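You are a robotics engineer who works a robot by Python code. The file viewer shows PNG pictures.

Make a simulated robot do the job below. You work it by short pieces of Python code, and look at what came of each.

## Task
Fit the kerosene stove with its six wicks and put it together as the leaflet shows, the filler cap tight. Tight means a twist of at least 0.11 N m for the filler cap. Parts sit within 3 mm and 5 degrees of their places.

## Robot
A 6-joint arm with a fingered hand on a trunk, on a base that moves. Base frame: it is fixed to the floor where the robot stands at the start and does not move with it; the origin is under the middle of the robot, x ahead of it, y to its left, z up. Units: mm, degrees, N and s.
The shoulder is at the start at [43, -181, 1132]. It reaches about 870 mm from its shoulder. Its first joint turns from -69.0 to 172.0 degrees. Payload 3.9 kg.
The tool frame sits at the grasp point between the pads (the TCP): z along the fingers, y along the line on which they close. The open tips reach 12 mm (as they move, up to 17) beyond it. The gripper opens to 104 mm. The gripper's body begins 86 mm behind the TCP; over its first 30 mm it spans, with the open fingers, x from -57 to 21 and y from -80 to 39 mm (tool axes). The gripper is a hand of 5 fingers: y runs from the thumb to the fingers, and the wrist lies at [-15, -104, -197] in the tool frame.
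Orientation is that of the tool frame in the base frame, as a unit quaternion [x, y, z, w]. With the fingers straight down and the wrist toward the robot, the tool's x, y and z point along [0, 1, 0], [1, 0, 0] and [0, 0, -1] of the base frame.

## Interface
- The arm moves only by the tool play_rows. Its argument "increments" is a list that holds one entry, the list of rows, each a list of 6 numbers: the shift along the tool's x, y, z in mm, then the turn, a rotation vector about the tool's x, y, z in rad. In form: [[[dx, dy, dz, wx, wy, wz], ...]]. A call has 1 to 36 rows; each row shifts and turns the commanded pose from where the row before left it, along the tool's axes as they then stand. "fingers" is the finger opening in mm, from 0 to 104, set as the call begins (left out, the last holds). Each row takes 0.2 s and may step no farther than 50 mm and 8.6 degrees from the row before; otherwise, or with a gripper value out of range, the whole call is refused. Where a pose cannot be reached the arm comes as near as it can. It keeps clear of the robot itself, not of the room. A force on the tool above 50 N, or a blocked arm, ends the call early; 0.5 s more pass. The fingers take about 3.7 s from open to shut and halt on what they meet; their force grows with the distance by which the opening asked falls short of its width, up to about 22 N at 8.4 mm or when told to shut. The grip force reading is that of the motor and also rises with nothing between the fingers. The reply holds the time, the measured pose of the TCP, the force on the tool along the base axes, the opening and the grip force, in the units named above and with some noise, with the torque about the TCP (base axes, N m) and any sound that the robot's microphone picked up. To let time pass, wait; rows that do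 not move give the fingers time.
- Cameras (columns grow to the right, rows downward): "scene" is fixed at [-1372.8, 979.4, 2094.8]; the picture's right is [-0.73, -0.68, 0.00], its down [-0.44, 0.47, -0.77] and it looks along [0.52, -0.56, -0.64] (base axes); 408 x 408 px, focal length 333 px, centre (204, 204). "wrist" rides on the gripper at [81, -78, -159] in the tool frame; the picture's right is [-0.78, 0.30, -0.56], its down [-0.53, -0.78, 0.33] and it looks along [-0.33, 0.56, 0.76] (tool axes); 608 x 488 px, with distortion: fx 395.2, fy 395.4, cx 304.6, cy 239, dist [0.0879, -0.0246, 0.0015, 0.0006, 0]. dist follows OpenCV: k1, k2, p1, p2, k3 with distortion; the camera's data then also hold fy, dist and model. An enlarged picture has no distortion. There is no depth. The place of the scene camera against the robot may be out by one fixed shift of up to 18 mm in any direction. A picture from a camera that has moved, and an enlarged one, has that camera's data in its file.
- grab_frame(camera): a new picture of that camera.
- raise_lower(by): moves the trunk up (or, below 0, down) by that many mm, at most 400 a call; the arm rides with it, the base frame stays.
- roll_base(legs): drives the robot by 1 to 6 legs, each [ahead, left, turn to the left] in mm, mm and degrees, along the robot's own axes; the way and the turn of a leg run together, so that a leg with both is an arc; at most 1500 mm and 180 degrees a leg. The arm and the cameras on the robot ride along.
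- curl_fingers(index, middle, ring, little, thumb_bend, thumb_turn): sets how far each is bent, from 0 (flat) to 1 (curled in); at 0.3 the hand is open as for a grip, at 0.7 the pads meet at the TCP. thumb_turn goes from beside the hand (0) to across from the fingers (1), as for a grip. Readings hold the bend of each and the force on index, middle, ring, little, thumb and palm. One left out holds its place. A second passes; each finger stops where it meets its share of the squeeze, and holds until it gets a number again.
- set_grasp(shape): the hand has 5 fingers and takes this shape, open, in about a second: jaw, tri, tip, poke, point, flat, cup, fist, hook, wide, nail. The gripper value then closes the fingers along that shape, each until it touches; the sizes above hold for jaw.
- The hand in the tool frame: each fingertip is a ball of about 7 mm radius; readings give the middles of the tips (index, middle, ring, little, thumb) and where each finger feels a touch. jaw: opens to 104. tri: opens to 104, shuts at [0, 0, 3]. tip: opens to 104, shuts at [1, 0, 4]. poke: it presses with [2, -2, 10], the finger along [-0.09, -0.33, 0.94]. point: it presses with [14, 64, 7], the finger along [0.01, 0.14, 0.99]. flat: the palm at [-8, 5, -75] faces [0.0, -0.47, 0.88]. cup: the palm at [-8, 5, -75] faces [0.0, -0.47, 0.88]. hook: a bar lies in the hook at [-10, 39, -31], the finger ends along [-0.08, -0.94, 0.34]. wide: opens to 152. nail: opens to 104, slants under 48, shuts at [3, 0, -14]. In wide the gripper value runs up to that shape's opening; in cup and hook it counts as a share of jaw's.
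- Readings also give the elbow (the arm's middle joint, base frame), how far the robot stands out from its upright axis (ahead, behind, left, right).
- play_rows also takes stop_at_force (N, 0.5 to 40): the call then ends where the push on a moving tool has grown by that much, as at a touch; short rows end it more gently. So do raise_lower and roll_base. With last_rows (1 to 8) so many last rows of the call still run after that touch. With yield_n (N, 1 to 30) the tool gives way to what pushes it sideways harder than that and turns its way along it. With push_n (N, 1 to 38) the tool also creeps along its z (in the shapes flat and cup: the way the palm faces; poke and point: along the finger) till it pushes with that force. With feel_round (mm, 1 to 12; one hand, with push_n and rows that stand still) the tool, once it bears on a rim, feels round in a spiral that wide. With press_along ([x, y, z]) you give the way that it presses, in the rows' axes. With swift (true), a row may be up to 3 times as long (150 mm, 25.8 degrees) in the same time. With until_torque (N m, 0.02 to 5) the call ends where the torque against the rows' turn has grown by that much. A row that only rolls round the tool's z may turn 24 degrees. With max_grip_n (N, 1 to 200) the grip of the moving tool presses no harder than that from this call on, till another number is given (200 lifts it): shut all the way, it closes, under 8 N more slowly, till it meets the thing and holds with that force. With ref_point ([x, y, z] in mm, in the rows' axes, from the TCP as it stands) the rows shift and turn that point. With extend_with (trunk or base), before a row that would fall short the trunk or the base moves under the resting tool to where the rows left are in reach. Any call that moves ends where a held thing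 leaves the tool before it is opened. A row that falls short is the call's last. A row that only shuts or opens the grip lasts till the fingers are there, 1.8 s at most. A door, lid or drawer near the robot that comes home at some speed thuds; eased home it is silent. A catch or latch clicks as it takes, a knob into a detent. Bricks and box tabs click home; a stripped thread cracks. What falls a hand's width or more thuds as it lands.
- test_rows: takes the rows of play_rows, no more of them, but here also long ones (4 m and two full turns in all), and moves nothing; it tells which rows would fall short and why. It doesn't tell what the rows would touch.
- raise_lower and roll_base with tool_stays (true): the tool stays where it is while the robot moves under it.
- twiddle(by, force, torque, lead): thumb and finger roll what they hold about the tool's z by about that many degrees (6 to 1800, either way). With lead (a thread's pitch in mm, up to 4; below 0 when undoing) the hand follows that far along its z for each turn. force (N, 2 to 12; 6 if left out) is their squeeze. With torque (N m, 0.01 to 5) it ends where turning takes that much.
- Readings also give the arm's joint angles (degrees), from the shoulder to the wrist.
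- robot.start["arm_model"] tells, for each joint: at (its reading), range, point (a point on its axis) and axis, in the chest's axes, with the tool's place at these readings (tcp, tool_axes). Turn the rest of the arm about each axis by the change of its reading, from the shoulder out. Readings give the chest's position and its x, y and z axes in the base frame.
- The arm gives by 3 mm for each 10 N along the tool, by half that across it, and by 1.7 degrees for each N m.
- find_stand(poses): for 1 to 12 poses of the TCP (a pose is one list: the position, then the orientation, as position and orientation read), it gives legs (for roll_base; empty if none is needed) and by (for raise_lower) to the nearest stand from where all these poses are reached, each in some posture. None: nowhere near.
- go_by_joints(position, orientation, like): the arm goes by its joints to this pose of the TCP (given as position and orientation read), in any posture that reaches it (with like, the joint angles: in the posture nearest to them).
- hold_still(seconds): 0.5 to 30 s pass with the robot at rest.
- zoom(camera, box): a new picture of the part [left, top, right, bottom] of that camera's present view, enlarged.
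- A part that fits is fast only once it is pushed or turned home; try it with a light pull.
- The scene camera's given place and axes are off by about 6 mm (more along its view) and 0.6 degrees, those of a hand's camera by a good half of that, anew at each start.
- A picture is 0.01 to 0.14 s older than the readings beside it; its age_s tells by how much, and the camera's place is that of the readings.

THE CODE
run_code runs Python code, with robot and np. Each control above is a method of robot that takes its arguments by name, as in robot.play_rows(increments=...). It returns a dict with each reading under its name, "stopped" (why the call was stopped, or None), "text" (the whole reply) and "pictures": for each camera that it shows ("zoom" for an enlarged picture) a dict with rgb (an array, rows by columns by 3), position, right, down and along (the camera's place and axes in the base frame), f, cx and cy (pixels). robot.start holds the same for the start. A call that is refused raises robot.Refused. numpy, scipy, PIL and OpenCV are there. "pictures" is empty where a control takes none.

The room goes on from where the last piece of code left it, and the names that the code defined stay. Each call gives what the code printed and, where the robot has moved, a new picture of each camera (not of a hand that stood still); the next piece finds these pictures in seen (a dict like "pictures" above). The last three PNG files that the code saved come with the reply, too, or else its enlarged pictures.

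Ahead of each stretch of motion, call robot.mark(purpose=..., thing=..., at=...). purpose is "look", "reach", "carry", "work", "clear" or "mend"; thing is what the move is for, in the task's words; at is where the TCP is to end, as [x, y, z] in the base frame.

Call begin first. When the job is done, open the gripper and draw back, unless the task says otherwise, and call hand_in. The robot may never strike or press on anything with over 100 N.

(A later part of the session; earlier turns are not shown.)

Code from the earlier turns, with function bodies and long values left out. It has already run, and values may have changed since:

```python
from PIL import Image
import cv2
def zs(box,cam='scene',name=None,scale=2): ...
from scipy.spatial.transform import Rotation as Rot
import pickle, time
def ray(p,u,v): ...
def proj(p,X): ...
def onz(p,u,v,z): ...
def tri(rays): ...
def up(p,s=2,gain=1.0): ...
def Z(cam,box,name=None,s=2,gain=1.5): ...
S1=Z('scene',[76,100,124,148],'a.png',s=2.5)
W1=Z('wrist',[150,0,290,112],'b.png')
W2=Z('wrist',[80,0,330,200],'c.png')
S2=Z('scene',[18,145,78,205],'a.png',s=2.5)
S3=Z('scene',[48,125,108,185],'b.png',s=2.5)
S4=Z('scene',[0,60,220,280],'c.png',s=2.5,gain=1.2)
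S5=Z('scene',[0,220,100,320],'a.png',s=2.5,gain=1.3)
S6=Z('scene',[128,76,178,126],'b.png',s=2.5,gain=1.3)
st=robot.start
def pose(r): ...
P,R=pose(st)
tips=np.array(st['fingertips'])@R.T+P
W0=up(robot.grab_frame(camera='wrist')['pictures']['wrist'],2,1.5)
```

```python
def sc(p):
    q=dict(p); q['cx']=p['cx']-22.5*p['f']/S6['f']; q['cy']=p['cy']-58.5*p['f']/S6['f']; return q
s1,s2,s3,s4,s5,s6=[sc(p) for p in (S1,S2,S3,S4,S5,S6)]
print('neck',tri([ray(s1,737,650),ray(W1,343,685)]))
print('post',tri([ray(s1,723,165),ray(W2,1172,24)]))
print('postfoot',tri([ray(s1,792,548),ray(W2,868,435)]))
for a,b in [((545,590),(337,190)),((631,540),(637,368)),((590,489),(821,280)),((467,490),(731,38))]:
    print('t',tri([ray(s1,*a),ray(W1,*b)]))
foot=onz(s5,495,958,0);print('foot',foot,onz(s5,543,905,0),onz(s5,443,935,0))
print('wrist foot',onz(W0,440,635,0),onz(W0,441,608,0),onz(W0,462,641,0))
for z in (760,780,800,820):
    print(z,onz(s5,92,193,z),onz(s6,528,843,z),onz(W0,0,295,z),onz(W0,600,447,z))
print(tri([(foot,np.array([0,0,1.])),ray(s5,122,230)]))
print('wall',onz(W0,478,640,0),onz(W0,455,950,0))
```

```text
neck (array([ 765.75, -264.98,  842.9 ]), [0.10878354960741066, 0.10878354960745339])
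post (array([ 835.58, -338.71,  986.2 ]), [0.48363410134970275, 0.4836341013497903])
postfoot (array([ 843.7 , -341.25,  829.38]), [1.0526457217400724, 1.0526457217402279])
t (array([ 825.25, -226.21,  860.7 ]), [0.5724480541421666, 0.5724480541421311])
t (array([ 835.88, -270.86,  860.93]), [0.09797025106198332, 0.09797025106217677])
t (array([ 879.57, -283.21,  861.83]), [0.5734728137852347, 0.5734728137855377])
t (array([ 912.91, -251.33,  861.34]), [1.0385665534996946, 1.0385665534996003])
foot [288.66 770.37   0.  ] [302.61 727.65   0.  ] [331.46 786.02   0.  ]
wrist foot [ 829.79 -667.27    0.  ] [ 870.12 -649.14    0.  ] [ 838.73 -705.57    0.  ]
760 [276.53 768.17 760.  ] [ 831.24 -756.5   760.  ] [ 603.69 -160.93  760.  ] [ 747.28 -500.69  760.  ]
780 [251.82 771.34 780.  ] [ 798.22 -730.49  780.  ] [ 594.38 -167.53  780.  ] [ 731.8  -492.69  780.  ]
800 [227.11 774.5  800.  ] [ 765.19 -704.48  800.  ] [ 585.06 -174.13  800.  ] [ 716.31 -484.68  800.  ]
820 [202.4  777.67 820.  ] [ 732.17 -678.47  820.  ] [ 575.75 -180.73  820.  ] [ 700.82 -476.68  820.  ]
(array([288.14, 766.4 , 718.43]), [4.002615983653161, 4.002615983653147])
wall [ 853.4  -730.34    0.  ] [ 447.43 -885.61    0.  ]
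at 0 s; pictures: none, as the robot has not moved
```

```python
def fitc(pts):
    pts=np.array(pts)[:,:2]
    A=np.c_[2*pts,np.ones(len(pts))];b=(pts**2).sum(1);s=np.linalg.lstsq(A,b,rcond=None)[0]
    r=np.sqrt(s[2]+s[0]**2+s[1]**2);return s[:2],r,np.abs(np.linalg.norm(pts-s[:2],axis=1)-r).max()
def circ(p,px,z): return fitc([onz(p,u,v,z) for u,v in px])
zt=783
print('drum bot',circ(s3,[(218,470),(260,497),(330,508),(530,457),(565,425),(577,395)],zt))
for z in (880,890,900,910): print(' top',z,circ(s3,[(139,230),(200,155),(380,113),(480,128),(524,180),(470,247),(300,290),(190,280)],z))
print('outer bot',circ(s3,[(612,490),(660,525),(730,536),(820,520),(880,487),(900,450)],zt))
for z in (860,870,880,890): print(' top',z,circ(s3,[(567,288),(620,230),(750,201),(830,216),(858,252),(800,315),(690,340),(600,325)],z))
print('inner bot',circ(s3,[(388,620),(410,640),(470,645),(540,622),(557,593)],zt))
for z in (860,870,880,890): print(' top',z,circ(s3,[(336,440),(370,402),(450,385),(495,394),(511,418),(480,453),(410,471),(355,463)],z))
print('cap bot',circ(s3,[(131,525),(145,537),(165,540),(190,533),(203,515)],zt))
for z in (798,803): print(' top',z,circ(s3,[(122,495),(140,478),(165,473),(193,485),(180,502),(150,508)],z))
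print('ring',circ(s2,[(128,490),(200,370),(330,305),(550,267),(700,295),(768,370),(600,560),(350,612),(200,585)],zt+3))
print('ring in',circ(s2,[(275,455),(350,378),(510,340),(600,358),(560,488),(400,527),(320,518)],zt+3))
print('holes',[onz(s2,*a,zt+3) for a in [(199,415),(677,311),(480,570)]], circ(s2,[(199,415),(677,311),(480,570)],zt+3))
print('lid',circ(s2,[(364,430),(420,374),(500,357),(573,398),(520,452),(430,470)],zt+10))
wt=[(105,826),(187,767),(267,711),(345,655),(421,602),(495,550)]
wb=[(147,948),(226,889),(304,831),(380,775),(454,720),(527,667)]
print('block',onz(s2,673,718,zt),onz(s2,613,700,zt),onz(s3,608,720,zt),tri([(onz(s2,673,718,zt),np.array([0,0,1.])),ray(s2,648,645)]))
for a,b in zip(wt,wb):
    B=onz(s3,*b,820);print(B,tri([(B,np.array([0,0,1.])),ray(s3,*a)]))
print('posts',[onz(s1,*a,986) for a in [(221,165),(372,356),(723,165)]],circ(s1,[(221,165),(372,356),(723,165)],986))
print('leaflet',onz(s4,180,452,780),onz(s4,357,333,780),onz(s4,90,427,780))
```

```text
drum bot (array([839.11,  52.78]), np.float64(78.4267053457711), np.float64(0.49634241784430344))
 top 880 (array([856.82,  45.03]), np.float64(80.10168925613627), np.float64(2.428045159868347))
 top 890 (array([838.47,  52.72]), np.float64(79.4423075533428), np.float64(2.4080579589900566))
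 top 900 (array([820.11,  60.41]), np.float64(78.7829258505393), np.float64(2.3880707581252807))
 top 910 (array([801.76,  68.1 ]), np.float64(78.12354414773625), np.float64(2.3680835572608174))
outer bot (array([686.8 , -35.03]), np.float64(61.55569279139178), np.float64(1.44088641101402))
 top 860 (array([716.64, -50.94]), np.float64(60.728533338322016), np.float64(0.8296705791786962))
 top 870 (array([699.71, -42.6 ]), np.float64(60.236724678311354), np.float64(0.8229515108469485))
 top 880 (array([682.79, -34.25]), np.float64(59.744916018297495), np.float64(0.816232442604452))
 top 890 (array([665.87, -25.91]), np.float64(59.2531073582932), np.float64(0.8095133745321377))
inner bot (array([677.14, 110.45]), np.float64(34.6401524942713), np.float64(1.1879390511260084))
 top 860 (array([690.88, 104.48]), np.float64(34.82848911299357), np.float64(0.6032108832708545))
 top 870 (array([674.17, 111.56]), np.float64(34.54643137803682), np.float64(0.5983257935043795))
 top 880 (array([657.45, 118.65]), np.float64(34.26437364307337), np.float64(0.5934407037421963))
 top 890 (array([640.74, 125.73]), np.float64(33.98231590811762), np.float64(0.5885556139754655))
cap bot (array([830.81, 166.27]), np.float64(14.763756324930576), np.float64(1.1841727972121099))
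 top 798 (array([831.96, 165.86]), np.float64(14.721786612780127), np.float64(0.8305925931280029))
 top 803 (array([823.46, 169.  ]), np.float64(14.665024634787033), np.float64(0.827390123223168))
ring (array([718.89, 326.86]), np.float64(123.49048113193749), np.float64(3.8160101991688293))
ring in (array([717.68, 325.96]), np.float64(67.73933038487876), np.float64(1.5297037047769066))
holes [array([805.15, 390.45, 786.  ]), array([733.05, 219.51, 786.  ]), array([619.96, 365.16, 786.  ])] (array([719.65, 325.83]), np.float64(107.16958114024465), np.float64(1.362110424452112e-10))
lid (array([714.74, 318.53]), np.float64(40.4837776657307), np.float64(0.7554911272471969))
block [480.29 360.65 783.  ] [507.56 370.5  783.  ] [557.26 120.53 783.  ] (array([480.25, 360.55, 817.52]), [0.10931472005442441, 0.10931472005428654])
[495.84 347.52 820.  ] (array([495.82, 347.44, 876.28]), [0.08184999905647743, 0.08184999905650735])
[508.94 307.61 820.  ] (array([508.84, 307.33, 876.45]), [0.30348595313102084, 0.30348595313102633])
[522.08 267.22 820.  ] (array([521.98, 266.98, 875.89]), [0.2623312003718194, 0.262331200371947])
[534.9  226.98 820.  ] (array([534.77, 226.66, 876.17]), [0.3479679423598624, 0.34796794235988016])
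[548.02 186.58 820.  ] (array([547.89, 186.26, 875.58]), [0.34216220845082146, 0.3421622084508284])
[560.5  146.15 820.  ] (array([560.41, 145.95, 875.5 ]), [0.22245707082950142, 0.22245707082950925])
posts [array([ 972.66, -213.96,  986.  ]), array([ 795.73, -163.04,  986.  ]), array([ 837.06, -339.43,  986.  ])] (array([ 869.74, -238.74]), np.float64(105.86438634116736), np.float64(1.5843681921978714e-10))
leaflet [915.74 271.25 780.  ] [1058.95 -127.66  780.  ] [1093.75  334.22  780.  ]
at 0 s; pictures: none, as the robot has not moved
```

```python
AM=st['arm_model']
JI=[0,1,3,4,5,6]
AMat=np.array(AM['at'])[JI]; AMp=np.array(AM['point'])[JI]; AMa=np.array(AM['axis'])[JI]; AMa/=np.linalg.norm(AMa,axis=1)[:,None]
AMr=np.array(AM['range'])[JI]; AMt=np.array(AM['tcp']); AMR=Rot.from_matrix(np.array(AM['tool_axes']).T).as_matrix()
def rod(a,t):
    K=np.array([[0,-a[2],a[1]],[a[2],0,-a[0]],[-a[1],a[0],0]]);return np.eye(3)+np.sin(t)*K+(1-np.cos(t))*K@K
def fk(q):
    Rm=np.eye(3);t=np.zeros(3);pts=[];axs=[]
    for i in range(6):
        pts.append(Rm@AMp[i]+t);axs.append(Rm@AMa[i])
        Ri=rod(AMa[i],np.radians(q[i]-AMat[i]));t=t+Rm@(AMp[i]-Ri@AMp[i]);Rm=Rm@Ri
    return Rm@AMt+t,Rm@AMR,np.array(pts),np.array(axs)
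def ik(p,Rt,q0,chest):
    cp,cR=chest;p=cR.T@(np.array(p)-cp);Rt=cR.T@Rt;q=np.array(q0,float)
    for it in range(60):
        P,Rm,pts,axs=fk(q)
        e=np.r_[p-P,300*Rot.from_matrix(Rt@Rm.T).as_rotvec()]
        J=np.vstack([np.cross(axs,P-pts).T,300*axs.T])
        if np.linalg.norm(e)<0.3:break
        dq=np.degrees(J.T@np.linalg.solve(J@J.T+100*np.eye(6),e));m=np.abs(dq).max()
        if m>15:dq*=15/m
        q=np.clip(q+dq,AMr[:,0],AMr[:,1])
    return q,np.linalg.norm(e),np.linalg.svd(J)[1][-1],pts@cR.T+cp
def Rz(a): return rod([0,0,1],np.radians(a))
R0=np.array([[0,1,0],[1,0,0],[0,0,-1.]]).T
def ori(yaw,roll=0,pitch=0):
    # roll>0: the hand leans to its +x side; pitch>0: leans to its +y side
    return Rz(yaw)@R0@rod([0,1,0],np.radians(-roll))@rod([1,0,0],np.radians(pitch))
cp0=np.array(st['chest position']);cR0=np.array(st['chest axes']).T
def chest_at(x,y,h): return Rz(h)@(cp0-[2.9,2,0])+[x,y,0],Rz(h)@cR0
print(cR0@fk(AMat)[0]+cp0, -ori(0,20)[:,2], -ori(0,0,20)[:,2])
U=np.array([0.94,0.342]);V=np.array([-0.342,0.94])
poses=[('cap',(831,166,795),ori(30,18)),('cap2',(831,166,795),ori(60,18)),('neck',(766,-265,845),ori(70)),('neck',(766,-265,845),ori(110)),('neckr',(766,-265,845),ori(105,18)),
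('w1',(496,347,865),ori(20)),('w1',(496,347,865),ori(80)),('w6',(560,146,865),ori(20)),('w6',(560,146,950),ori(60)),
('t',(914,-239,880),ori(20)),('t',(914,-239,1080),ori(20)),('t',(900,-270,880),ori(80)),('t',(900,-270,880),ori(-20)),
('ring',(800,280,800),ori(60)),('ring',(640,280,800),ori(120)),('ring',(640,280,800),ori(-60)),('ring',(710,420,800),ori(5)),('ringp',(780,-262,1030),ori(104)),('ringp',(893,-150,1030),ori(-15)),('ringp',(933,-303,1030),ori(45))]
def evalst(u,v,h,verbose=False):
    xy=U*u+V*v;ch=chest_at(*xy,h);worst=1e9
    for n,p,Rt in poses:
        q,e,s,pts=ik(p,Rt,[40,80,80,90,-50,30],ch)
        mg=np.minimum(q-AMr[:,0],AMr[:,1]-q).min()
        if verbose:print(n,p,q.round(0),round(e,1),round(s),pts[2].round(0))
        worst=min(worst,s if e<1 else -e)
    return worst
evalst(190,100,20,True)
print([ (np.array(p[:2])@U).round() for n,p,_ in poses],[ (np.array(p[:2])@V).round() for n,p,_ in poses])
fs=robot.find_stand(poses=[list(map(float,p))+list(Rot.from_matrix(Rt).as_quat()) for n,p,Rt in poses[:12]])
print(fs['text'])
```

```text
[ 463.16 -392.75 1071.27] [-0.    0.34  0.94] [ 0.34 -0.    0.94]
cap (831, 166, 795) [ 42.  -6.  80. -15. -75. -16.] 0.1 133 [432. 106. 879.]
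cap2 (831, 166, 795) [ 42.   2.  84.  14. -80. -44.] 0.0 140 [449.  60. 877.]
neck (766, -265, 845) [ 46.  60.  52.  81. -98. -76.] 0.0 34 [ 462. -227. 1022.]
neck (766, -265, 845) [  68.   48.   32.   51. -115. -122.] 38.7 4 [ 539. -147. 1087.]
neckr (766, -265, 845) [  52.   58.   44.   80. -107. -118.] 0.0 26 [ 475. -217. 1031.]
w1 (496, 347, 865) [-35. 147. 144.  -5. -50. 172.] 236.8 67 [ 502.  -99. 1317.]
w1 (496, 347, 865) [-60. 147. 144. 164.  97.  -6.] 570.1 29 [ 557.  -79. 1213.]
w6 (560, 146, 865) [-36. 147. 144.   6. -48. 150.] 51.8 68 [ 504.  -98. 1315.]
w6 (560, 146, 950) [-14. 133. 144.  34. -16.  78.] 24.7 38 [ 431. -190. 1332.]
t (914, -239, 880) [ 82.  42.  18.  35. -68. -43.] 2.2 0 [ 550. -125. 1096.]
t (914, -239, 1080) [112.  39.   7.  14. -80. -42.] 24.2 10 [ 552. -114. 1188.]
t (900, -270, 880) [  88.   41.   13.   35. -108. -110.] 149.4 10 [ 547. -129. 1083.]
t (900, -270, 880) [ 57.  43.  52.  19. -72.  14.] 0.2 58 [ 513. -143.  998.]
ring (800, 280, 800) [ 51.  -7.  71.  16. -85. -34.] 0.0 113 [466. 120. 916.]
ring (640, 280, 800) [  42.  -11.   90.   34. -115.  -74.] 52.5 131 [421. 132. 884.]
ring (640, 280, 800) [  33.  -23.   78.  -76. -102.   79.] 179.4 123 [351. 175. 871.]
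ring (710, 420, 800) [-57. 147. 113.  19. -27. 172.] 395.1 85 [ 552.  -81. 1227.]
ringp (780, -262, 1030) [ 104.   46.   17.   29. -115. -117.] 126.8 15 [ 539. -154. 1147.]
ringp (893, -150, 1030) [ 70.  33.  68.   9. -97.  14.] 0.0 83 [ 551.  -81. 1033.]
ringp (933, -303, 1030) [ 90.  47.  32.  38. -95. -63.] 88.2 1 [ 542. -142. 1177.]
[np.float64(838.0), np.float64(838.0), np.float64(629.0), np.float64(629.0), np.float64(629.0), np.float64(585.0), np.float64(585.0), np.float64(576.0), np.float64(576.0), np.float64(777.0), np.float64(777.0), np.float64(754.0), np.float64(754.0), np.float64(848.0), np.float64(697.0), np.float64(697.0), np.float64(811.0), np.float64(644.0), np.float64(788.0), np.float64(773.0)] [np.float64(-128.0), np.float64(-128.0), np.float64(-511.0), np.float64(-511.0), np.float64(-511.0), np.float64(157.0), np.float64(157.0), np.float64(-54.0), np.float64(-54.0), np.float64(-537.0), np.float64(-537.0), np.float64(-562.0), np.float64(-562.0), np.float64(-10.0), np.float64(44.0), np.float64(44.0), np.float64(152.0), np.float64(-513.0), np.float64(-446.0), np.float64(-604.0)]
legs: None
by: None
at 0 s; pictures: scene, wrist
```

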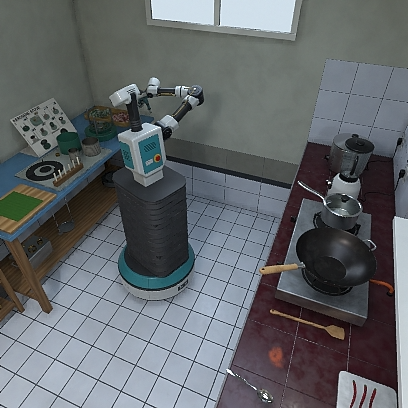

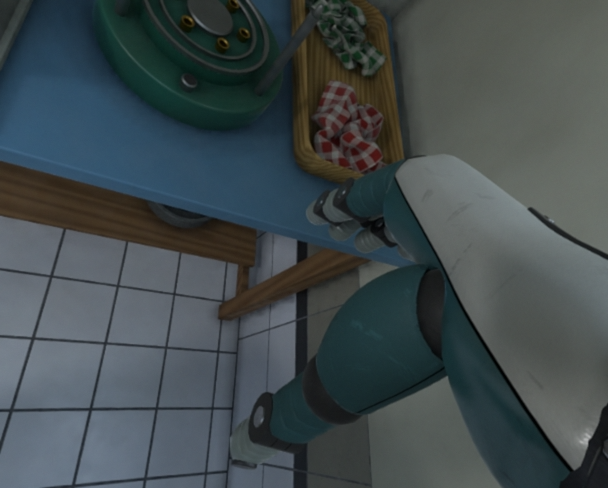

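```python
def ikm(p,Rt,ch):
    best=None
    for q0 in ([45,40,75,30,-75,-20],[40,80,80,80,-60,10],[60,10,100,30,-80,-30]):
        r=ik(p,Rt,q0,ch)
        if r[1]<1: return r
        if best is None or r[1]<best[1]: best=r
    return best
poses=[('cap',(831,166,795),ori(30,18)),('cap2',(831,166,795),ori(50,18)),('neck',(766,-265,845),ori(70)),('neck',(766,-265,845),ori(95)),
('w1',(496,347,865),ori(60)),('w6',(560,146,865),ori(50)),('w6',(560,146,950),ori(50)),
('t',(914,-239,880),ori(20)),('t',(914,-239,1050),ori(20)),('t',(880,-283,880),ori(50)),('t',(900,-270,880),ori(-10)),
('lid',(717,322,800),ori(50)),('ringp',(893,-150,1030),ori(-15)),('ringp',(933,-303,1030),ori(45))]
def evalst(u,v,h,verbose=False,dz=0):
    xy=U*u+V*v;ch=chest_at(*xy,h);ch=(ch[0]+[0,0,dz],ch[1]);worst=1e9
    for n,p,Rt in poses:
        q,e,s,pts=ikm(p,Rt,ch)
        mg=np.minimum(q-AMr[:,0],AMr[:,1]-q).min()
        if verbose:print(n,p,q.round(0),round(e,1),round(s),pts[2].round(0))
        worst=min(worst,min(s/3,mg) if e<1 else -e)
        if worst<0 and not verbose: break
    return worst
t0=time.time();res=[]
for dz in (0,100):
  for u in (140,190):
    for v in (-300,-220,-140,-60):
        for h in (10,25,40,55):
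            res.append((round(evalst(u,v,h,dz=dz),1),u,v,h,dz))
res.sort(reverse=True);print(res[:25],time.time()-t0)
evalst(*res[0][1:4],True,res[0][4])
```

```text
[(np.float64(-13.1), 140, -140, 25, 0), (np.float64(-25.3), 190, -140, 25, 100), (np.float64(-29.8), 190, -60, 25, 0), (np.float64(-32.1), 140, -60, 40, 100), (np.float64(-38.1), 190, -300, 40, 0), (np.float64(-42.6), 140, -140, 40, 100), (np.float64(-53.4), 140, -60, 10, 100), (np.float64(-55.7), 140, -220, 40, 100), (np.float64(-58.6), 190, -300, 40, 100), (np.float64(-69.5), 140, -300, 40, 0), (np.float64(-72.8), 190, -140, 25, 0), (np.float64(-74.5), 190, -60, 40, 100), (np.float64(-86.1), 140, -220, 25, 0), (np.float64(-91.6), 140, -60, 40, 0), (np.float64(-94.8), 140, -300, 55, 100), (np.float64(-96.7), 140, -220, 40, 0), (np.float64(-98.3), 190, -220, 25, 100), (np.float64(-105.7), 190, -60, 10, 100), (np.float64(-105.7), 140, -60, 10, 0), (np.float64(-110.0), 190, -300, 55, 100), (np.float64(-110.1), 190, -220, 40, 100), (np.float64(-111.2), 190, -140, 40, 100), (np.float64(-111.2), 140, -140, 40, 0), (np.float64(-111.9), 140, -300, 40, 100), (np.float64(-120.2), 190, -220, 40, 0)] 5.472980260848999
cap (831, 166, 795) [ 56. -23.  46. -39. -64.  10.] 13.1 80 [463. -13. 952.]
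cap2 (831, 166, 795) [ 52. -22.  57. -22. -64. -18.] 0.0 97 [457. -22. 936.]
neck (766, -265, 845) [ 11.  71. 107.  91. -67. -31.] 0.1 41 [ 458. -502. 1024.]
neck (766, -265, 845) [ 27.  57.  95.  92. -95. -58.] 0.0 68 [ 492. -447.  971.]
w1 (496, 347, 865) [ -36.  -23.  134. -164.   69.    5.] 705.9 60 [  72. -195.  887.]
w6 (560, 146, 865) [   5.  -23.  135. -164.   99.  119.] 212.6 52 [ 244. -115.  826.]
w6 (560, 146, 950) [-20. 147. 132. -31. -34. 172.] 237.3 61 [ 508. -333. 1365.]
t (914, -239, 880) [ 45.  33.  85.  30. -86.   1.] 0.0 100 [ 545. -315.  931.]
t (914, -239, 1050) [  68.   31.   81.   26. -106.   -2.] 0.0 90 [ 603. -278. 1022.]
t (880, -283, 880) [ 41.  48.  84.  63. -87. -26.] 0.0 76 [ 531. -394.  963.]
t (900, -270, 880) [ 42.  30.  89.  10. -92.  28.] 0.3 105 [ 533. -306.  913.]
lid (717, 322, 800) [ 55. -23.  49. -22. -65.  -2.] 171.8 83 [462. -13. 951.]
ringp (893, -150, 1030) [  67.    9.   81.  -16. -109.   24.] 0.1 127 [ 585. -157.  995.]
ringp (933, -303, 1030) [  76.   40.   60.   44. -102.  -33.] 0.0 58 [ 607. -321. 1067.]
at 0 s; pictures: none, as the robot has not moved
```

```python
poses=[poses[i] for i in (4,11,13,8,0,1,2,3,5,6,7,9,10,12)]
t0=time.time();res=[]
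for dz in (0,120):
  for u in (130,195):
    for v in (-300,-220,-140,-60,20):
        for h in (35,50,65,80,95):
            res.append((round(float(evalst(u,v,h,dz=dz)),1),u,v,h,dz))
res.sort(reverse=True);print(res[:25],time.time()-t0)
evalst(*res[0][1:4],True,res[0][4])
```

```text
[(-5.4, 195, 20, 65, 120), (-10.1, 195, 20, 95, 120), (-11.4, 195, -140, 80, 0), (-13.1, 195, 20, 80, 120), (-16.6, 130, -140, 65, 120), (-21.4, 130, -60, 65, 120), (-33.3, 195, -220, 80, 0), (-34.0, 195, -300, 80, 0), (-34.5, 130, -60, 80, 0), (-36.6, 130, 20, 50, 120), (-36.8, 130, -220, 95, 0), (-44.7, 195, -60, 80, 0), (-47.5, 130, -60, 95, 120), (-50.0, 130, 20, 65, 120), (-52.0, 130, 20, 65, 0), (-52.5, 195, -60, 95, 120), (-52.5, 130, -220, 65, 120), (-53.8, 130, 20, 95, 120), (-55.8, 130, -140, 65, 0), (-55.9, 195, 20, 65, 0), (-57.9, 130, -60, 95, 0), (-61.4, 130, 20, 80, 0), (-67.6, 130, -300, 65, 120), (-78.1, 130, -60, 65, 0), (-78.9, 195, 20, 80, 0)] 6.116060495376587
w1 (496, 347, 865) [ -4. -23. 133. -19. -82. -12.] 5.4 81 [232.  73. 947.]
lid (717, 322, 800) [ -1.  30. 108.  14. -64.  27.] 0.0 106 [508. -38. 965.]
ringp (933, -303, 1030) [107. 101.   6.  27. -86. -79.] 25.1 3 [ 628. -153. 1255.]
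t (914, -239, 1050) [170.  86.  14. -58. -81. -62.] 56.8 2 [ 649. -119. 1273.]
cap (831, 166, 795) [-16.  51. 101.   6. -63.  54.] 0.0 71 [ 570. -113. 1046.]
cap2 (831, 166, 795) [-29.  63. 102.   9. -42.  53.] 0.2 39 [ 601. -139. 1113.]
neck (766, -265, 845) [ -66.   76.   28.  164.  -77. -125.] 220.8 17 [ 622. -154. 1200.]
neck (766, -265, 845) [ -65.   73.   22.  164.  -90. -136.] 166.7 12 [ 613. -165. 1194.]
w6 (560, 146, 865) [-64.  62. 143. -24. -56.  90.] 20.9 4 [ 518. -228. 1140.]
w6 (560, 146, 950) [-55.  49. 144. -12. -73.  65.] 147.6 5 [ 570. -200. 1168.]
t (914, -239, 880) [-66.  89.  18. 164. -50. -72.] 239.6 6 [ 661.  -94. 1222.]
t (880, -283, 880) [-53.  74.   7. 164. -76. -95.] 163.1 4 [ 623. -148. 1181.]
t (900, -270, 880) [-24.  79. 107.  53. -76.  88.] 441.7 25 [ 676.  -61. 1250.]
ringp (893, -150, 1030) [   5.   66.  111.   39. -115.   80.] 354.3 1 [ 664.  -78. 1192.]
at 0 s; pictures: none, as the robot has not moved
```

```python
def rodv(a,t):
    K=np.array([[0,-a[2],a[1]],[a[2],0,-a[0]],[-a[1],a[0],0]]);return np.eye(3)+np.sin(t)[:,None,None]*K+(1-np.cos(t))[:,None,None]*(K@K)
def fkv(q):
    n=len(q);Rm=np.tile(np.eye(3),(n,1,1));t=np.zeros((n,3));pts=[];axs=[]
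    for i in range(6):
        pts.append(Rm@AMp[i]+t);axs.append(Rm@AMa[i])
        Ri=rodv(AMa[i],np.radians(q[:,i]-AMat[i]));t=t+np.einsum('nij,nj->ni',Rm,AMp[i]-Ri@AMp[i]);Rm=Rm@Ri
    return Rm@AMt+t,Rm@AMR,np.stack(pts,1),np.stack(axs,1)
def ikv(p,Rt,q0,chest,its=40):
    cp,cR=chest;p=(np.array(p)-cp)@cR;Rt=cR.T@Rt;q=np.array(np.broadcast_to(q0,(len(p),6)),float)
    for it in range(its):
        P,Rm,pts,axs=fkv(q)
        e=np.c_[p-P,300*Rot.from_matrix(Rt@Rm.transpose(0,2,1)).as_rotvec()]
        Jt=np.concatenate([np.cross(axs,P[:,None]-pts),300*axs],2);J=Jt.transpose(0,2,1)
        if it==its-1:break
        dq=np.degrees((Jt@np.linalg.solve(J@Jt+100*np.eye(6),e[...,None]))[...,0]);m=np.abs(dq).max(1,keepdims=True)
        q=np.clip(q+dq*np.minimum(1,15/(m+1e-9)),AMr[:,0],AMr[:,1])
    return q,np.linalg.norm(e,axis=1),np.linalg.svd(J,compute_uv=False)[:,-1],pts@cR.T+cp
xs=np.arange(100,901,100);ys=np.arange(300,-901,-100);yaws=np.arange(-120,121,20)
t0=time.time()
for z in (870,1040):
    G=np.array([(x,y,z) for x in xs for y in ys for a in yaws],float);Rs=np.array([ori(a) for a in yaws]*(len(xs)*len(ys)))
    ok=np.zeros(len(G),bool)
    for q0 in ([30,20,90,10,-75,0],[30,90,80,70,-60,20]):
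        q,e,s,_=ikv(G,Rs,q0,chest_at(0,0,0));ok|=(e<1)&(s>20)&(q[:,4]<0)
    ok=ok.reshape(len(xs),len(ys),-1)
    print('z',z);print('     '+''.join('%10d'%y for y in ys))
    for i,x in list(enumerate(xs))[::-1]:
        print('%5d'%x+''.join('%10s'%(('%d:%d'%(yaws[ok[i,j]].min(),yaws[ok[i,j]].max())) if ok[i,j].any() else '.') for j in range(len(ys))))
print(time.time()-t0)
```

```text
z 870
            300       200       100         0      -100      -200      -300      -400      -500      -600      -700      -800      -900
  900         .         .         .         .         .         .         .         .         .         .         .         .         .
  800         .         .         .         .         .         .         .         .         .         .         .         .         .
  700         .         .         .     20:60    -60:60    -60:60    -80:40    -60:20   -40:-20         .         .         .         .
  600         .         .         .    60:120      0:80    -80:80   -100:80   -120:60   -100:40     -80:0         .         .         .
  500         .         .         .         .     40:40    -80:60    -80:80    -80:80    -80:60   -120:40  -100:-20         .         .
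  400         .         .         .         .         .      0:80   -60:100    80:100     80:80   -100:60   -120:20  -100:-40         .
  300         .         .         .         .         .   100:100   120:120         .         .   100:100         . -120:-120         .
  200         .         .         .         .         .         .         .         .         .         .         .         .         .
  100         .         .         .         .         .         .         .         .         .         .         .         .         .
z 1040
            300       200       100         0      -100      -200      -300      -400      -500      -600      -700      -800      -900
  900         .         .         .         .         .         .         .         .         .         .         .         .         .
  800         .         .         .         .         .         .         .         .         .         .         .         .         .
  700         .         .         .     20:60    -60:60    -60:60    -60:40    -60:20         .         .         .         .         .
  600         .         .   100:100         .       0:0   -40:-20    -60:20    -80:40   -100:40     -80:0         .         .         .
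  500         .         .         .         .         .         .         .    -40:40    -20:40   -100:20  -100:-20         .         .
  400         .         .         .         .         .     60:60     60:80    -80:80    -80:60   -120:40  -120:-80  -100:-60         .
  300         .         .         .         .         .   100:100   120:120  -120:120         .   100:100         . -120:-120         .
  200         .         .         .         .         .         .         .         .         .         .         .         .         .
  100         .         .         .         .         .         .         .         .         .         .         .         .         .
1.7529983520507812
at 0 s; pictures: none, as the robot has not moved
```

```python
Wjaw=W0; Sjaw=s6
robot.mark(purpose='reach',thing='filler cap',at=[831,166,795])
r=robot.set_grasp(shape='tip');print(r['text'])
Stip=sc(Z('scene',[128,80,168,120],'a.png',s=2.5,gain=1.3))
Wtip=up(robot.grab_frame(camera='wrist')['pictures']['wrist'],2,1.5); Image.fromarray(Wtip['rgb']).save('b.png')
rtip=r
```

```text
t: 0.9
position: [466.1, -395.9, 1068.5]
orientation: [0.707, 0.707, 0.001, -0.001]
force: [-1.3, -0.4, -0.1]
torque: [-0.01, 0.03, -0.01]
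finger_gap: 103.0
grasp_force: 0.1
shape: tip
bend: [0.31, 0.9, 0.92, 0.92, 0.3, 0.97]
finger forces: [0.0, 0.0, 0.1, 0.1, 0.0, 0.0]
fingertips: [[0.4, 57.9, 2.5], [-9.6, -3.6, -43.3], [-24.8, -7.3, -49.7], [-36.1, -8.8, -54.7], [-0.4, -59.0, 1.6]]
joint angles: [15.4, 111.8, 0.0, 123.2, 90.5, -54.6, 38.6]
elbow: [53.2, -489.1, 1254.9]
trunk travel left (down, up): [-241.0, 216.0]
robot x, y, heading: [2.9, 2.0, 0.2]
stands out: [532.0, 284.0, 284.0, 571.0]
chest position: [3.3, -5.5, 1135.7]
chest axes: [[0.9923, 0.0005, -0.124], [0.0, 1.0, 0.0038], [0.124, -0.0037, 0.9923]]
at 1 s; pictures: scene, wrist, a.png, b.png
```

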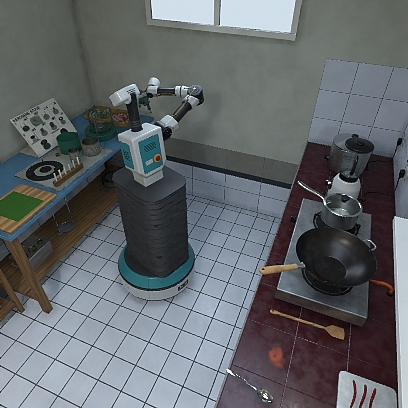

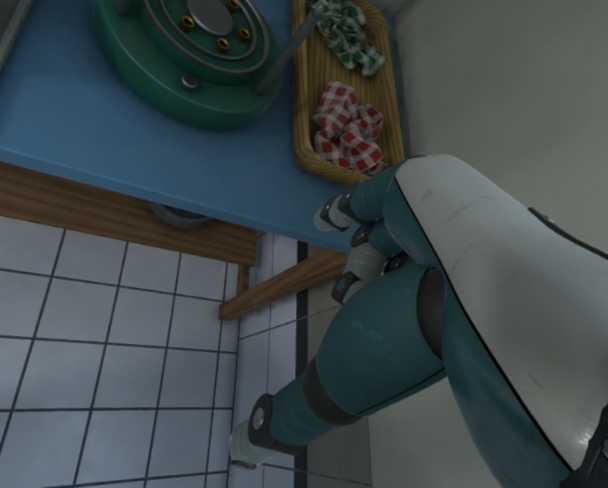

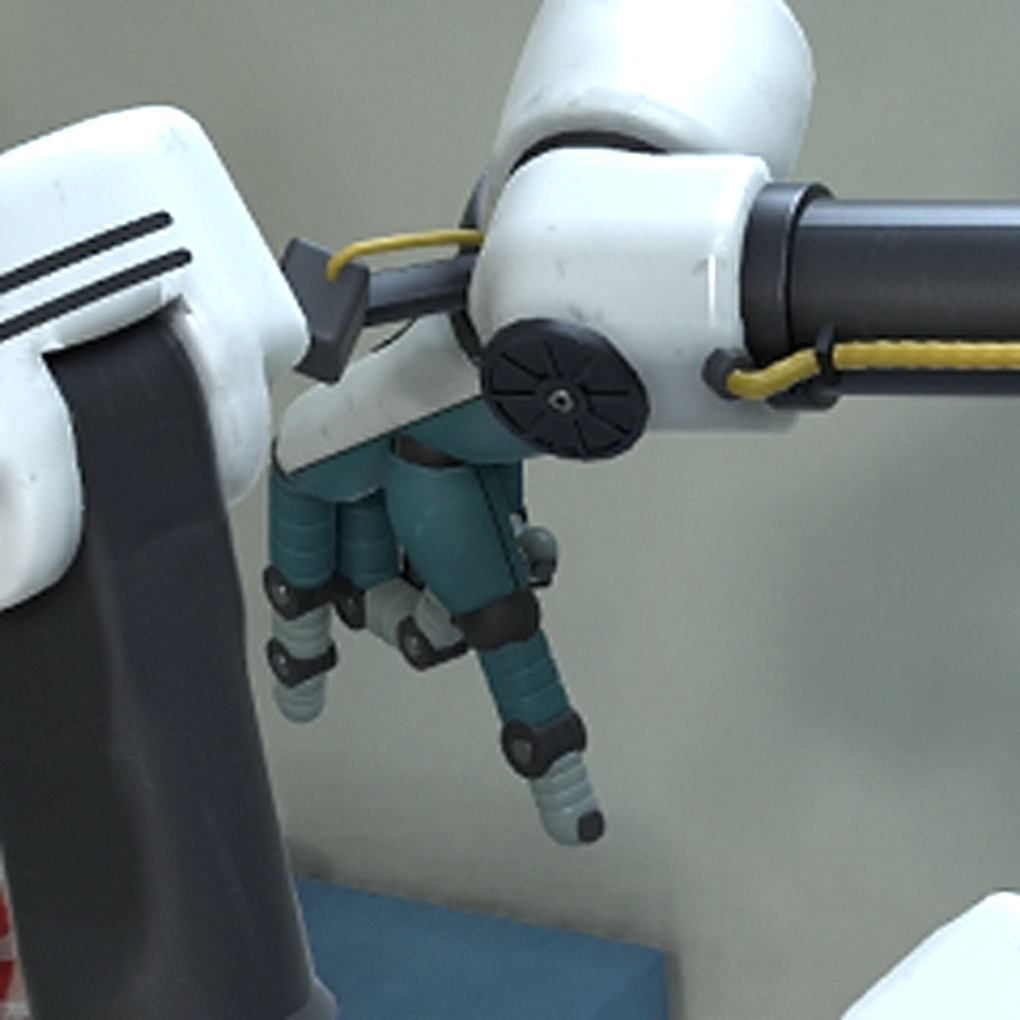

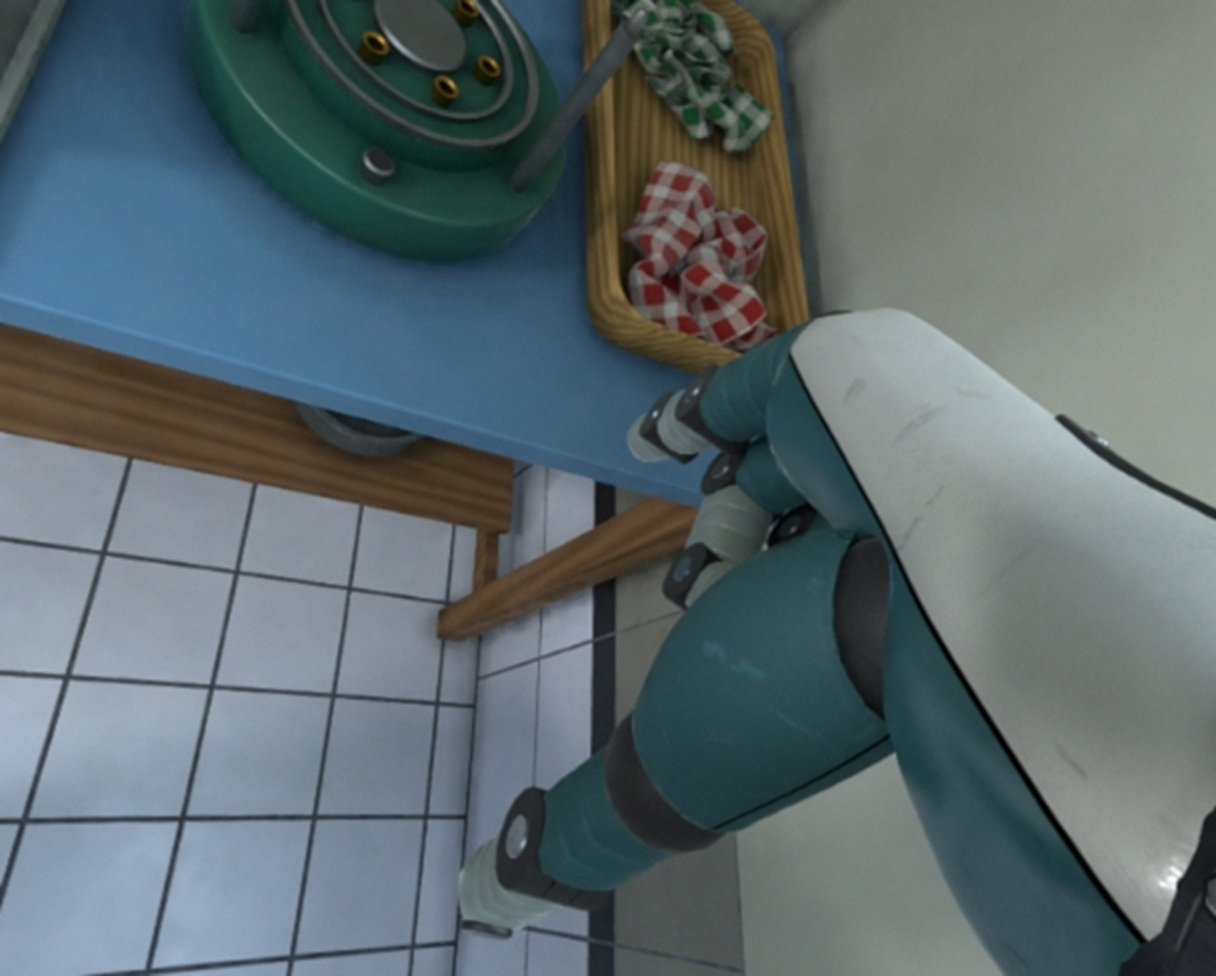

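```python
P,R=pose(rtip)
for n,a,b in [('thumbtip',(578,820),(490,895)),('idxtip',(299,697),(648,440)),('thIP',(520,748),(517,830)),('iDIP',(281,662),(655,413)),('iPIP',(280,594),(695,390)),('mPIP',(346,607),(720,472)),('mDIP',(412,646),(684,568)),('palmc',(285,473),(790,355)),('thMCP',(497,618),(662,785)),('thbase',(440,465),(850,630))]:
    X,e=tri([ray(Stip,*a),ray(Wtip,*b)]);print(n,R.T@(X-P),round(e[0],1))
print(proj(Wtip,np.array(rtip['fingertips'])@R.T+P))
print(proj(Stip,np.array([[81,-78,-159],[-15,-104,-197]])@R.T+P))
print((fk(AMat)[2]-AMt)@AMR)
```

```text
thumbtip [  2.82 -63.06   1.55] 1.9
idxtip [ 6.82 51.21 -2.01] 0.4
thIP [ 13.38 -54.84 -20.78] 1.5
iDIP [ 14.15  47.88 -15.89] 0.7
iPIP [ 18.42  38.48 -40.12] 0.7
mPIP [  2.34  29.59 -33.66] 0.1
mDIP [  0.51   5.14 -28.63] 1.0
palmc [ 30.17  11.31 -86.14] 0.4
thMCP [  9.77 -46.69 -54.69] 1.3
thbase [ 12.62 -30.62 -92.94] 3.0
[[662.52 442.  ]
 [760.22 616.11]
 [835.07 663.47]
 [894.32 693.85]
 [517.91 886.07]]
[[316.68 354.  ]
 [651.41 133.67]]
[[ 279.64 -421.16  -62.15]
 [ 209.94 -421.22  -61.87]
 [ -98.74 -409.48 -184.3 ]
 [ -72.34 -311.58 -188.73]
 [ -15.03 -104.44 -197.18]
 [ -15.01  -71.3  -153.27]]
at 1 s; pictures: none, as the robot has not moved
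```

```python
def seg(a,b,ra,rb,n=None):
    a=np.array(a,float);b=np.array(b,float);n=n or max(2,int(np.linalg.norm(b-a)/7)+1)
    t=np.linspace(0,1,n)[:,None];return np.c_[a+(b-a)*t,ra+(rb-ra)*t]
def hand_body():
    L=[]
    for x,y,z in [(9,24,-88),(-9,26,-88),(-27,24,-89),(-44,19,-92)]:
        L.append(seg((x,y,z),(x,y-50,z-28),14,15)); L.append(seg((x,y-50,z-28),(-15+(x+17)*0.45,-62,-143),15,22))
    L.append(seg((-15,-71,-153),(-15,-104,-197),35,46))
    L.append(seg((85,-84,-167),(85,-84,-167),30,30,2));L.append(seg((70,-84,-170),(0,-84,-170),12,12))
    return L
def hand_tip(g,tips=True):
    L=hand_body();y=g/2+7
    L.append(seg((10,25,-86),(6,28+0.2*y,-38),12,10))
    L.append(seg((6,28+0.2*y,-38),(0,y,3),10,7))
    for x,x2,dz in [(-9,-10,0),(-28,-26,-4),(-46,-40,-12)]:
        L+= [seg((x,25,-88),(x,31,-35+dz),12,10),seg((x,31,-35+dz),(x2,7,-27+dz),10,9),seg((x2,7,-27+dz),(x2,-5,-43+dz),9,7)]
    L+= [seg((3,-28,-92),(0,-30-0.2*y,-52),19,14),seg((0,-30-0.2*y,-52),(0,-y,2),12,7)]
    return np.vstack(L)
C=np.array([869.,-239.]);
posts=np.array([[972.7,-214],[795.7,-163],[837,-339.4]])
def d_cyl(S,c,r,z0,z1,rin=None):
    rho=np.linalg.norm(S[:,:2]-c,axis=1);dr=rho-r
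    if rin is not None: dr=np.maximum(dr,rin-rho)
    dz=np.maximum(S[:,2]-z1,z0-S[:,2])
    return np.where((dr>0)&(dz>0),np.hypot(dr,dz),np.maximum(dr,dz))-S[:,3]
def world(H,p,Rt): return np.c_[H[:,:3]@Rt.T+np.array(p),H[:,3]]
def clr_posts(H,p,Rt):
    S=world(H,p,Rt);return min(d_cyl(S,c,6.5,780,987).min() for c in posts)
H=hand_tip(22)
ya=np.arange(-120,131,10);print('     ',ya)
tubes=[C+45*np.array([np.cos(a),np.sin(a)]) for a in np.radians(164+60*np.arange(6))]
for t in tubes: print(t.round(),np.array([clr_posts(H,[*t,875],ori(a)) for a in ya]).astype(int))
H=hand_tip(40)
for ro in (0,10,20): print('neck',ro,np.array([clr_posts(H,[766,-265,843],ori(a,ro)) for a in ya]).astype(int))
for ro in (-20,-10,0,10,20,30): print('cap',ro,np.array([d_cyl(world(H,[831,166,796],ori(a,ro)),[839,53],79,780,890).min() for a in ya]).astype(int))
for ro in (0,10,20,30): print('cap-inner',ro,np.array([d_cyl(world(H,[831,166,796],ori(a,ro)),[677,110],35,780,868).min() for a in ya]).astype(int))
```

```text
[-120 -110 -100  -90  -80  -70  -60  -50  -40  -30  -20  -10    0   10   20   30   40   50   60   70   80   90  100  110  120  130]
[ 826. -227.] [-2 -1  1  4  5  6  6  8 13 18 24 29 33 37 39 40 37 34 28 22 18 19 21 21 22 21]
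[ 837. -270.] [23 21 20 20 19 17 13  5 -1 -2  0  3  4  3  0 -2 -2  0  2  4  5  5  6 10 15 20]
[ 880. -283.] [23 21 16  9  1  0  1  4  6  5  2  0 -1  0  2  4  6  6  7 10 15 20 26 30 35 39]
[ 912. -251.] [15 21 26 31 35 39 41 40 38 33 30 27 25 23 22 21 20 20 15  8  1  0  1  5  6  5]
[ 901. -208.] [34 38 41 41 39 35 30 23 19 19 23 23 23 22 17 11  3  0  1  4  6  6  3  0 -1  0]
[ 858. -195.] [ 5  4  1  0 -2  0  2  4  6  6  6 10 14 20 25 30 34 38 40 39 37 33 29 27 25 22]
neck 0 [ -9  -8  -1  10  10  -2  -5   0  13  29  44  37  32  30  32  35  37  37  33  28  24  15   3  -6 -11 -10]
neck 10 [ 6 -3 -9 -8 -1  4  1 -1  7 23 41 40 38 38 41 46 52 54 54 49 45 40 29 16  4 -5]
neck 20 [ 29  13   0 -13 -19 -16  -5   6  20  31  39  42  42  40  40  42  47  51  53  57  58  54  50  41  26  12]
cap -20 [  4   0  -4  -7  -9 -10 -17 -27 -37 -46 -49 -48 -44 -37 -33 -30 -24 -24 -23 -20 -17 -14 -10  -4   1   6]
cap -10 [  0  -4  -7  -8  -8 -11 -18 -26 -33 -39 -40 -38 -33 -27 -22 -18 -15 -13 -15 -15 -16 -15 -12  -9  -4   1]
cap 0 [ -5  -8  -9  -9  -7 -11 -18 -24 -29 -31 -29 -26 -21 -16 -12  -9  -5  -1  -6 -10 -13 -14 -14 -13 -10  -8]
cap 10 [-12 -11 -11  -9  -6 -10 -17 -21 -23 -23 -20 -16  -9  -5  -2  -1   1   4   0  -5 -10 -13 -15 -16 -18 -18]
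cap 20 [-18 -13 -11  -8  -7 -10 -14 -16 -16 -14 -11  -6   0   2   4   7   9   9   5   0  -5 -11 -15 -18 -22 -26]
cap 30 [-22 -15 -12  -7  -7  -9 -10 -10  -8  -4   0   4   9  11  13  15  12   8   5   2  -1  -8 -14 -19 -24 -31]
cap-inner 0 [ 66  63  63  65  69  74  76  76  74  74  72  67  64  63  65  69  73  67  65  65  67  72  82  94 104 100]
cap-inner 10 [71 70 71 74 79 85 89 92 93 91 89 80 73 68 65 64 65 53 48 47 47 49 56 70 87 85]
cap-inner 20 [ 77  78  80  84  89  94  97 100 103 104 101  94  83  74  65  60  56  41  28  25  25  25  31  47  67  71]
cap-inner 30 [ 84  87  90  94 100 104 106 108 109 105 101  98  94  80  68  56  48  37  13   0   0   0   6  27  53  58]
at 1 s; pictures: none, as the robot has not moved
```

```python
H=hand_tip(22)
ya=np.arange(-120,131,10);print('     ',ya)
CL={}
for ro in (0,8,15):
    print(ro)
    for i,t in enumerate(tubes):
        CL[i,ro]=np.array([clr_posts(H,[*t,875],ori(a,ro)) for a in ya])
        if ro:print(t.round(),CL[i,ro].astype(int))
wk=[np.array([496,347.])+(np.array([560.4,146])-[496,347])*i/5 for i in range(6)]
def feas(G,Rs,ch):
    sc_=np.full(len(G),-1.)
    for q0 in ([30,20,90,10,-75,0],[30,90,80,70,-60,20]):
        q,e,s,_=ikv(G,Rs,q0,ch,its=22);mg=np.minimum(q-AMr[:,0],AMr[:,1]-q).min(1)
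        sc_=np.maximum(sc_,np.where((e<1)&(q[:,4]<0),np.minimum(mg,s/3),-1))
    return sc_
def stand(u,v,h,dz):
    xy=U*u+V*v;ch=chest_at(*xy,h);return (ch[0]+[0,0,dz],ch[1])
groups=[]
for i in (0,5): groups.append((('w',i),[((*wk[i],866),(*wk[i],910),ori(a,ro),(a,ro)) for a in range(-20,161,20) for ro in (0,15)]))
for i in range(6): groups.append((('t',i),[((*tubes[i],875),(*tubes[i],960),ori(a,ro),(int(a),ro)) for k,a in enumerate(ya) for ro in (0,15) if CL[i,ro][k]>=15 and a%20==0]))
def evalg(groups,ch,verbose=False):
    G=np.array([c[k] for n,g in groups for c in g for k in (0,1)],float);Rs=np.array([c[2] for n,g in groups for c in g for k in (0,1)])
    s=feas(G,Rs,ch).reshape(-1,2).min(1);o=0;out=[]
    for n,g in groups:
        ss=s[o:o+len(g)];o+=len(g);out.append(ss.max())
        if verbose:print(n,[(c[3],int(x)) for c,x in zip(g,ss) if x>1])
    return np.array(out)
t0=time.time();res=[]
for dz in (0,100,200):
  for u in (60,130,195):
    for v in (-240,-160,-80,0):
        for h in (35,50,65,80):
            o=evalg(groups,stand(u,v,h,dz));res.append((round(float(o.min()),1),int((o>0).sum()),u,v,h,dz))
res.sort(reverse=True);print(res[:25],time.time()-t0)
evalg(groups,stand(*res[0][2:]),True)
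```

```text
[-120 -110 -100  -90  -80  -70  -60  -50  -40  -30  -20  -10    0   10   20   30   40   50   60   70   80   90  100  110  120  130]
0
8
[ 826. -227.] [12 11 10  9  8  7  6  3  3  4  8 12 17 21 25 26 25 22 19 17 18 20 19 21 22 20]
[ 837. -270.] [17 12 12 21 21 17 12  6  2  4 10 16 18 18 16 14 11  9  8  8  8  6  4  2  2  5]
[ 880. -283.] [23 20 16  9  5  5 10 16 20 20 19 13 11 11 10  9  9  6  6  3  4  6 10 14 19 23]
[ 912. -251.] [ 4  6 10 15 19 23 26 27 25 22 19 18 19 12 12 22 23 20 15  8  5  5 10 16 20 20]
[ 901. -208.] [18 23 26 27 26 23 20 19 19 21 20 21 23 21 17 11  6  5  9 15 20 21 20 13 12 12]
[ 858. -195.] [19 20 18 15 12 11  9  8  8  6  6  3  3  5  9 14 18 22 25 26 24 21 18 17 18 12]
15
[ 826. -227.] [-2  2 20 17 13 11  6  4  0 -3 -4 -1  3  8 12 14 14 12 10 11 14 18 19 16 16 20]
[ 837. -270.] [15  1 -2  5 21 18 12  8  8 11 12 10 18 28 31 28 25 21 18 14 11  9  5  1 -2 -4]
[ 880. -283.] [17 20 15 10  9 11 16 22 26 29 25  5 -2  1 20 17 13 10  5  4 -1 -3 -3  0  5 10]
[ 912. -251.] [-1 -3 -3  0  5 10 14 15 14 12 11 12 16  2 -2  5 23 20 15 10  9 12 11 10 19 29]
[ 901. -208.] [ 4  9 13 15 15 13 11 12 15 19 21 17 16 20 17 10 10 11 16 22 26 29 23  3 -2  3]
[ 858. -195.] [18 28 31 30 27 23 20 16 13 10  5  3 -1 -4 -4  0  4  9 13 14 14 11 10 11 15  0]
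[(5.4, 8, 130, -80, 50, 200), (5.2, 8, 60, -80, 50, 200), (5.1, 8, 60, -160, 50, 200), (3.9, 8, 130, -160, 50, 200), (3.2, 8, 60, -80, 50, 100), (3.1, 8, 60, -240, 50, 0), (2.3, 8, 60, 0, 50, 0), (1.6, 8, 60, -240, 50, 100), (0.7, 8, 60, -80, 50, 0), (0.0, 7, 130, 0, 35, 200), (-1.0, 7, 195, 0, 35, 200), (-1.0, 7, 195, 0, 35, 100), (-1.0, 7, 195, -80, 35, 200), (-1.0, 7, 130, 0, 50, 200), (-1.0, 7, 130, 0, 50, 100), (-1.0, 7, 130, 0, 35, 100), (-1.0, 7, 130, 0, 35, 0), (-1.0, 7, 130, -80, 35, 200), (-1.0, 7, 130, -80, 35, 100), (-1.0, 7, 130, -160, 35, 200), (-1.0, 7, 130, -240, 50, 200), (-1.0, 7, 60, 0, 50, 100), (-1.0, 7, 60, 0, 35, 100), (-1.0, 7, 60, 0, 35, 0), (-1.0, 7, 60, -80, 35, 200)] 13.070019245147705
('w', 0) [((120, 0), 5), ((140, 0), 7), ((140, 15), 4), ((160, 0), 3), ((160, 15), 8)]
('w', 5) [((40, 0), 8), ((60, 0), 17), ((60, 15), 3), ((80, 0), 17), ((80, 15), 14), ((100, 0), 20), ((100, 15), 15), ((120, 0), 19), ((120, 15), 17), ((140, 0), 7), ((140, 15), 22), ((160, 15), 9)]
('t', 0) [((100, 0), 5)]
('t', 1) [((-100, 0), 5), ((-80, 15), 3)]
('t', 2) [((-100, 0), 7), ((-60, 15), 14), ((-40, 15), 2)]
('t', 3) [((-80, 0), 13), ((-60, 0), 14)]
('t', 4) [((-80, 0), 11), ((-60, 0), 18), ((-40, 0), 9), ((-40, 15), 20), ((-20, 15), 15)]
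('t', 5) [((-60, 15), 6), ((80, 0), 4), ((120, 15), 3)]
at 1 s; pictures: none, as the robot has not moved
```

```python
SEEDS=([30,20,90,10,-75,0],[30,90,80,70,-60,20],[0,70,80,0,-60,60],[20,120,70,100,-50,20],[-20,110,70,0,-50,100])
def feas(G,Rs,ch,retq=False):
    sc_=np.full(len(G),-1.);Q=np.zeros((len(G),6));SS=np.zeros(len(G))
    for q0 in SEEDS:
        q,e,s,_=ikv(G,Rs,q0,ch,its=22);mg=np.minimum(q-AMr[:,0],AMr[:,1]-q).min(1)
        x=np.where((e<1)&(q[:,4]<0),np.minimum(mg,s/3),-1);b=x>sc_;Q[b]=q[b];SS[b]=s[b];sc_=np.maximum(sc_,x)
    return (sc_,Q,SS) if retq else sc_
for stn in [(60,-240,50,0),(100,-140,50,100),(130,-250,20,0),(130,-250,20,100)]:
    ch=stand(*stn);print(stn)
    for nm,p,yy in [('stove',(869,-239,880),range(-60,121,20)),('w1',(*wk[0],866),range(40,161,20)),('w6',(*wk[5],866),range(0,141,20))]:
        yy=list(yy);s,Q,SS=feas(np.array([p]*len(yy),float),np.array([ori(a) for a in yy]),ch,True)
        for a,x,q,ss in zip(yy,s,Q,SS):
            if x>0:print('  ',nm,a,round(x),q.round(),round(ss))
```

```text
(60, -240, 50, 0)
   stove -60 15 [-38. 132.  95.  91. -65. 139.] 74
   stove -40 24 [-30. 119. 103.  70. -65. 128.] 71
   stove -20 16 [-19. 103. 107.  53. -67. 107.] 47
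   stove 80 8 [ 14.  81.  80. 104. -67. -44.] 25
   stove 100 14 [ 38.  65.  66.  90. -95. -65.] 43
   w1 120 1 [ 69. -22.  46.  18. -87. -50.] 62
   w6 80 5 [  37.  -18.  108.   -0. -106.  -26.] 107
   w6 100 3 [  40.  -11.  106.   18. -112.  -35.] 108
(100, -140, 50, 100)
   stove -60 19 [-43. 111.  95.  68. -63. 141.] 58
   stove -40 5 [-12.  75.  97.  35. -81. 106.] 15
   stove 80 7 [ -7.  84.  64. 127. -58. -72.] 22
   stove 100 9 [ 28.  67.  48.  97. -90. -88.] 28
   w1 120 3 [ 42. -20.  79.  15. -96. -57.] 122
   w1 140 6 [  49.  -17.   68.   24. -102.  -72.] 100
   w1 160 7 [  58.  -16.   52.   28. -107.  -89.] 69
   w6 60 9 [ 13. -14. 122.  -6. -91. -16.] 95
   w6 80 18 [ 14.  -4. 123.  14. -97. -25.] 88
   w6 100 13 [  18.    4.  120.   32. -102.  -35.] 89
   w6 120 7 [  22.    8.  114.   46. -108.  -48.] 97
(130, -250, 20, 0)
   stove -60 8 [  55.   -8.   68.  -44. -107.   68.] 119
   stove -40 14 [  50.   -7.   80.  -38. -101.   49.] 137
   stove -20 18 [ 47.  -4.  88. -27. -97.  31.] 146
   stove 0 19 [ 45.   1.  94. -11. -96.  15.] 137
   stove 20 18 [ 44.   7.  97.   7. -97.   1.] 128
   stove 40 17 [ 45.  13.  95.  25. -98. -13.] 124
   stove 60 14 [  49.   17.   89.   41. -101.  -30.] 116
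   stove 80 9 [  55.   19.   79.   50. -106.  -48.] 99
   stove 100 1 [  63.   17.   65.   52. -114.  -69.] 76
(130, -250, 20, 100)
   stove -60 16 [ 48.  -7.  62. -43. -96.  77.] 109
   stove -40 17 [ 42.  -6.  73. -37. -89.  57.] 128
   stove -20 19 [ 38.  -4.  82. -27. -84.  37.] 139
   stove 0 24 [ 36.   1.  88. -11. -82.  18.] 141
   stove 20 30 [ 35.   7.  91.   6. -82.   0.] 140
   stove 40 31 [ 37.  12.  89.  24. -84. -18.] 135
   stove 60 27 [ 41.  16.  83.  39. -88. -37.] 117
   stove 80 20 [ 48.  17.  72.  47. -95. -57.] 94
   stove 100 12 [  58.   16.   55.   48. -103.  -79.] 63
at 1 s; pictures: none, as the robot has not moved
```

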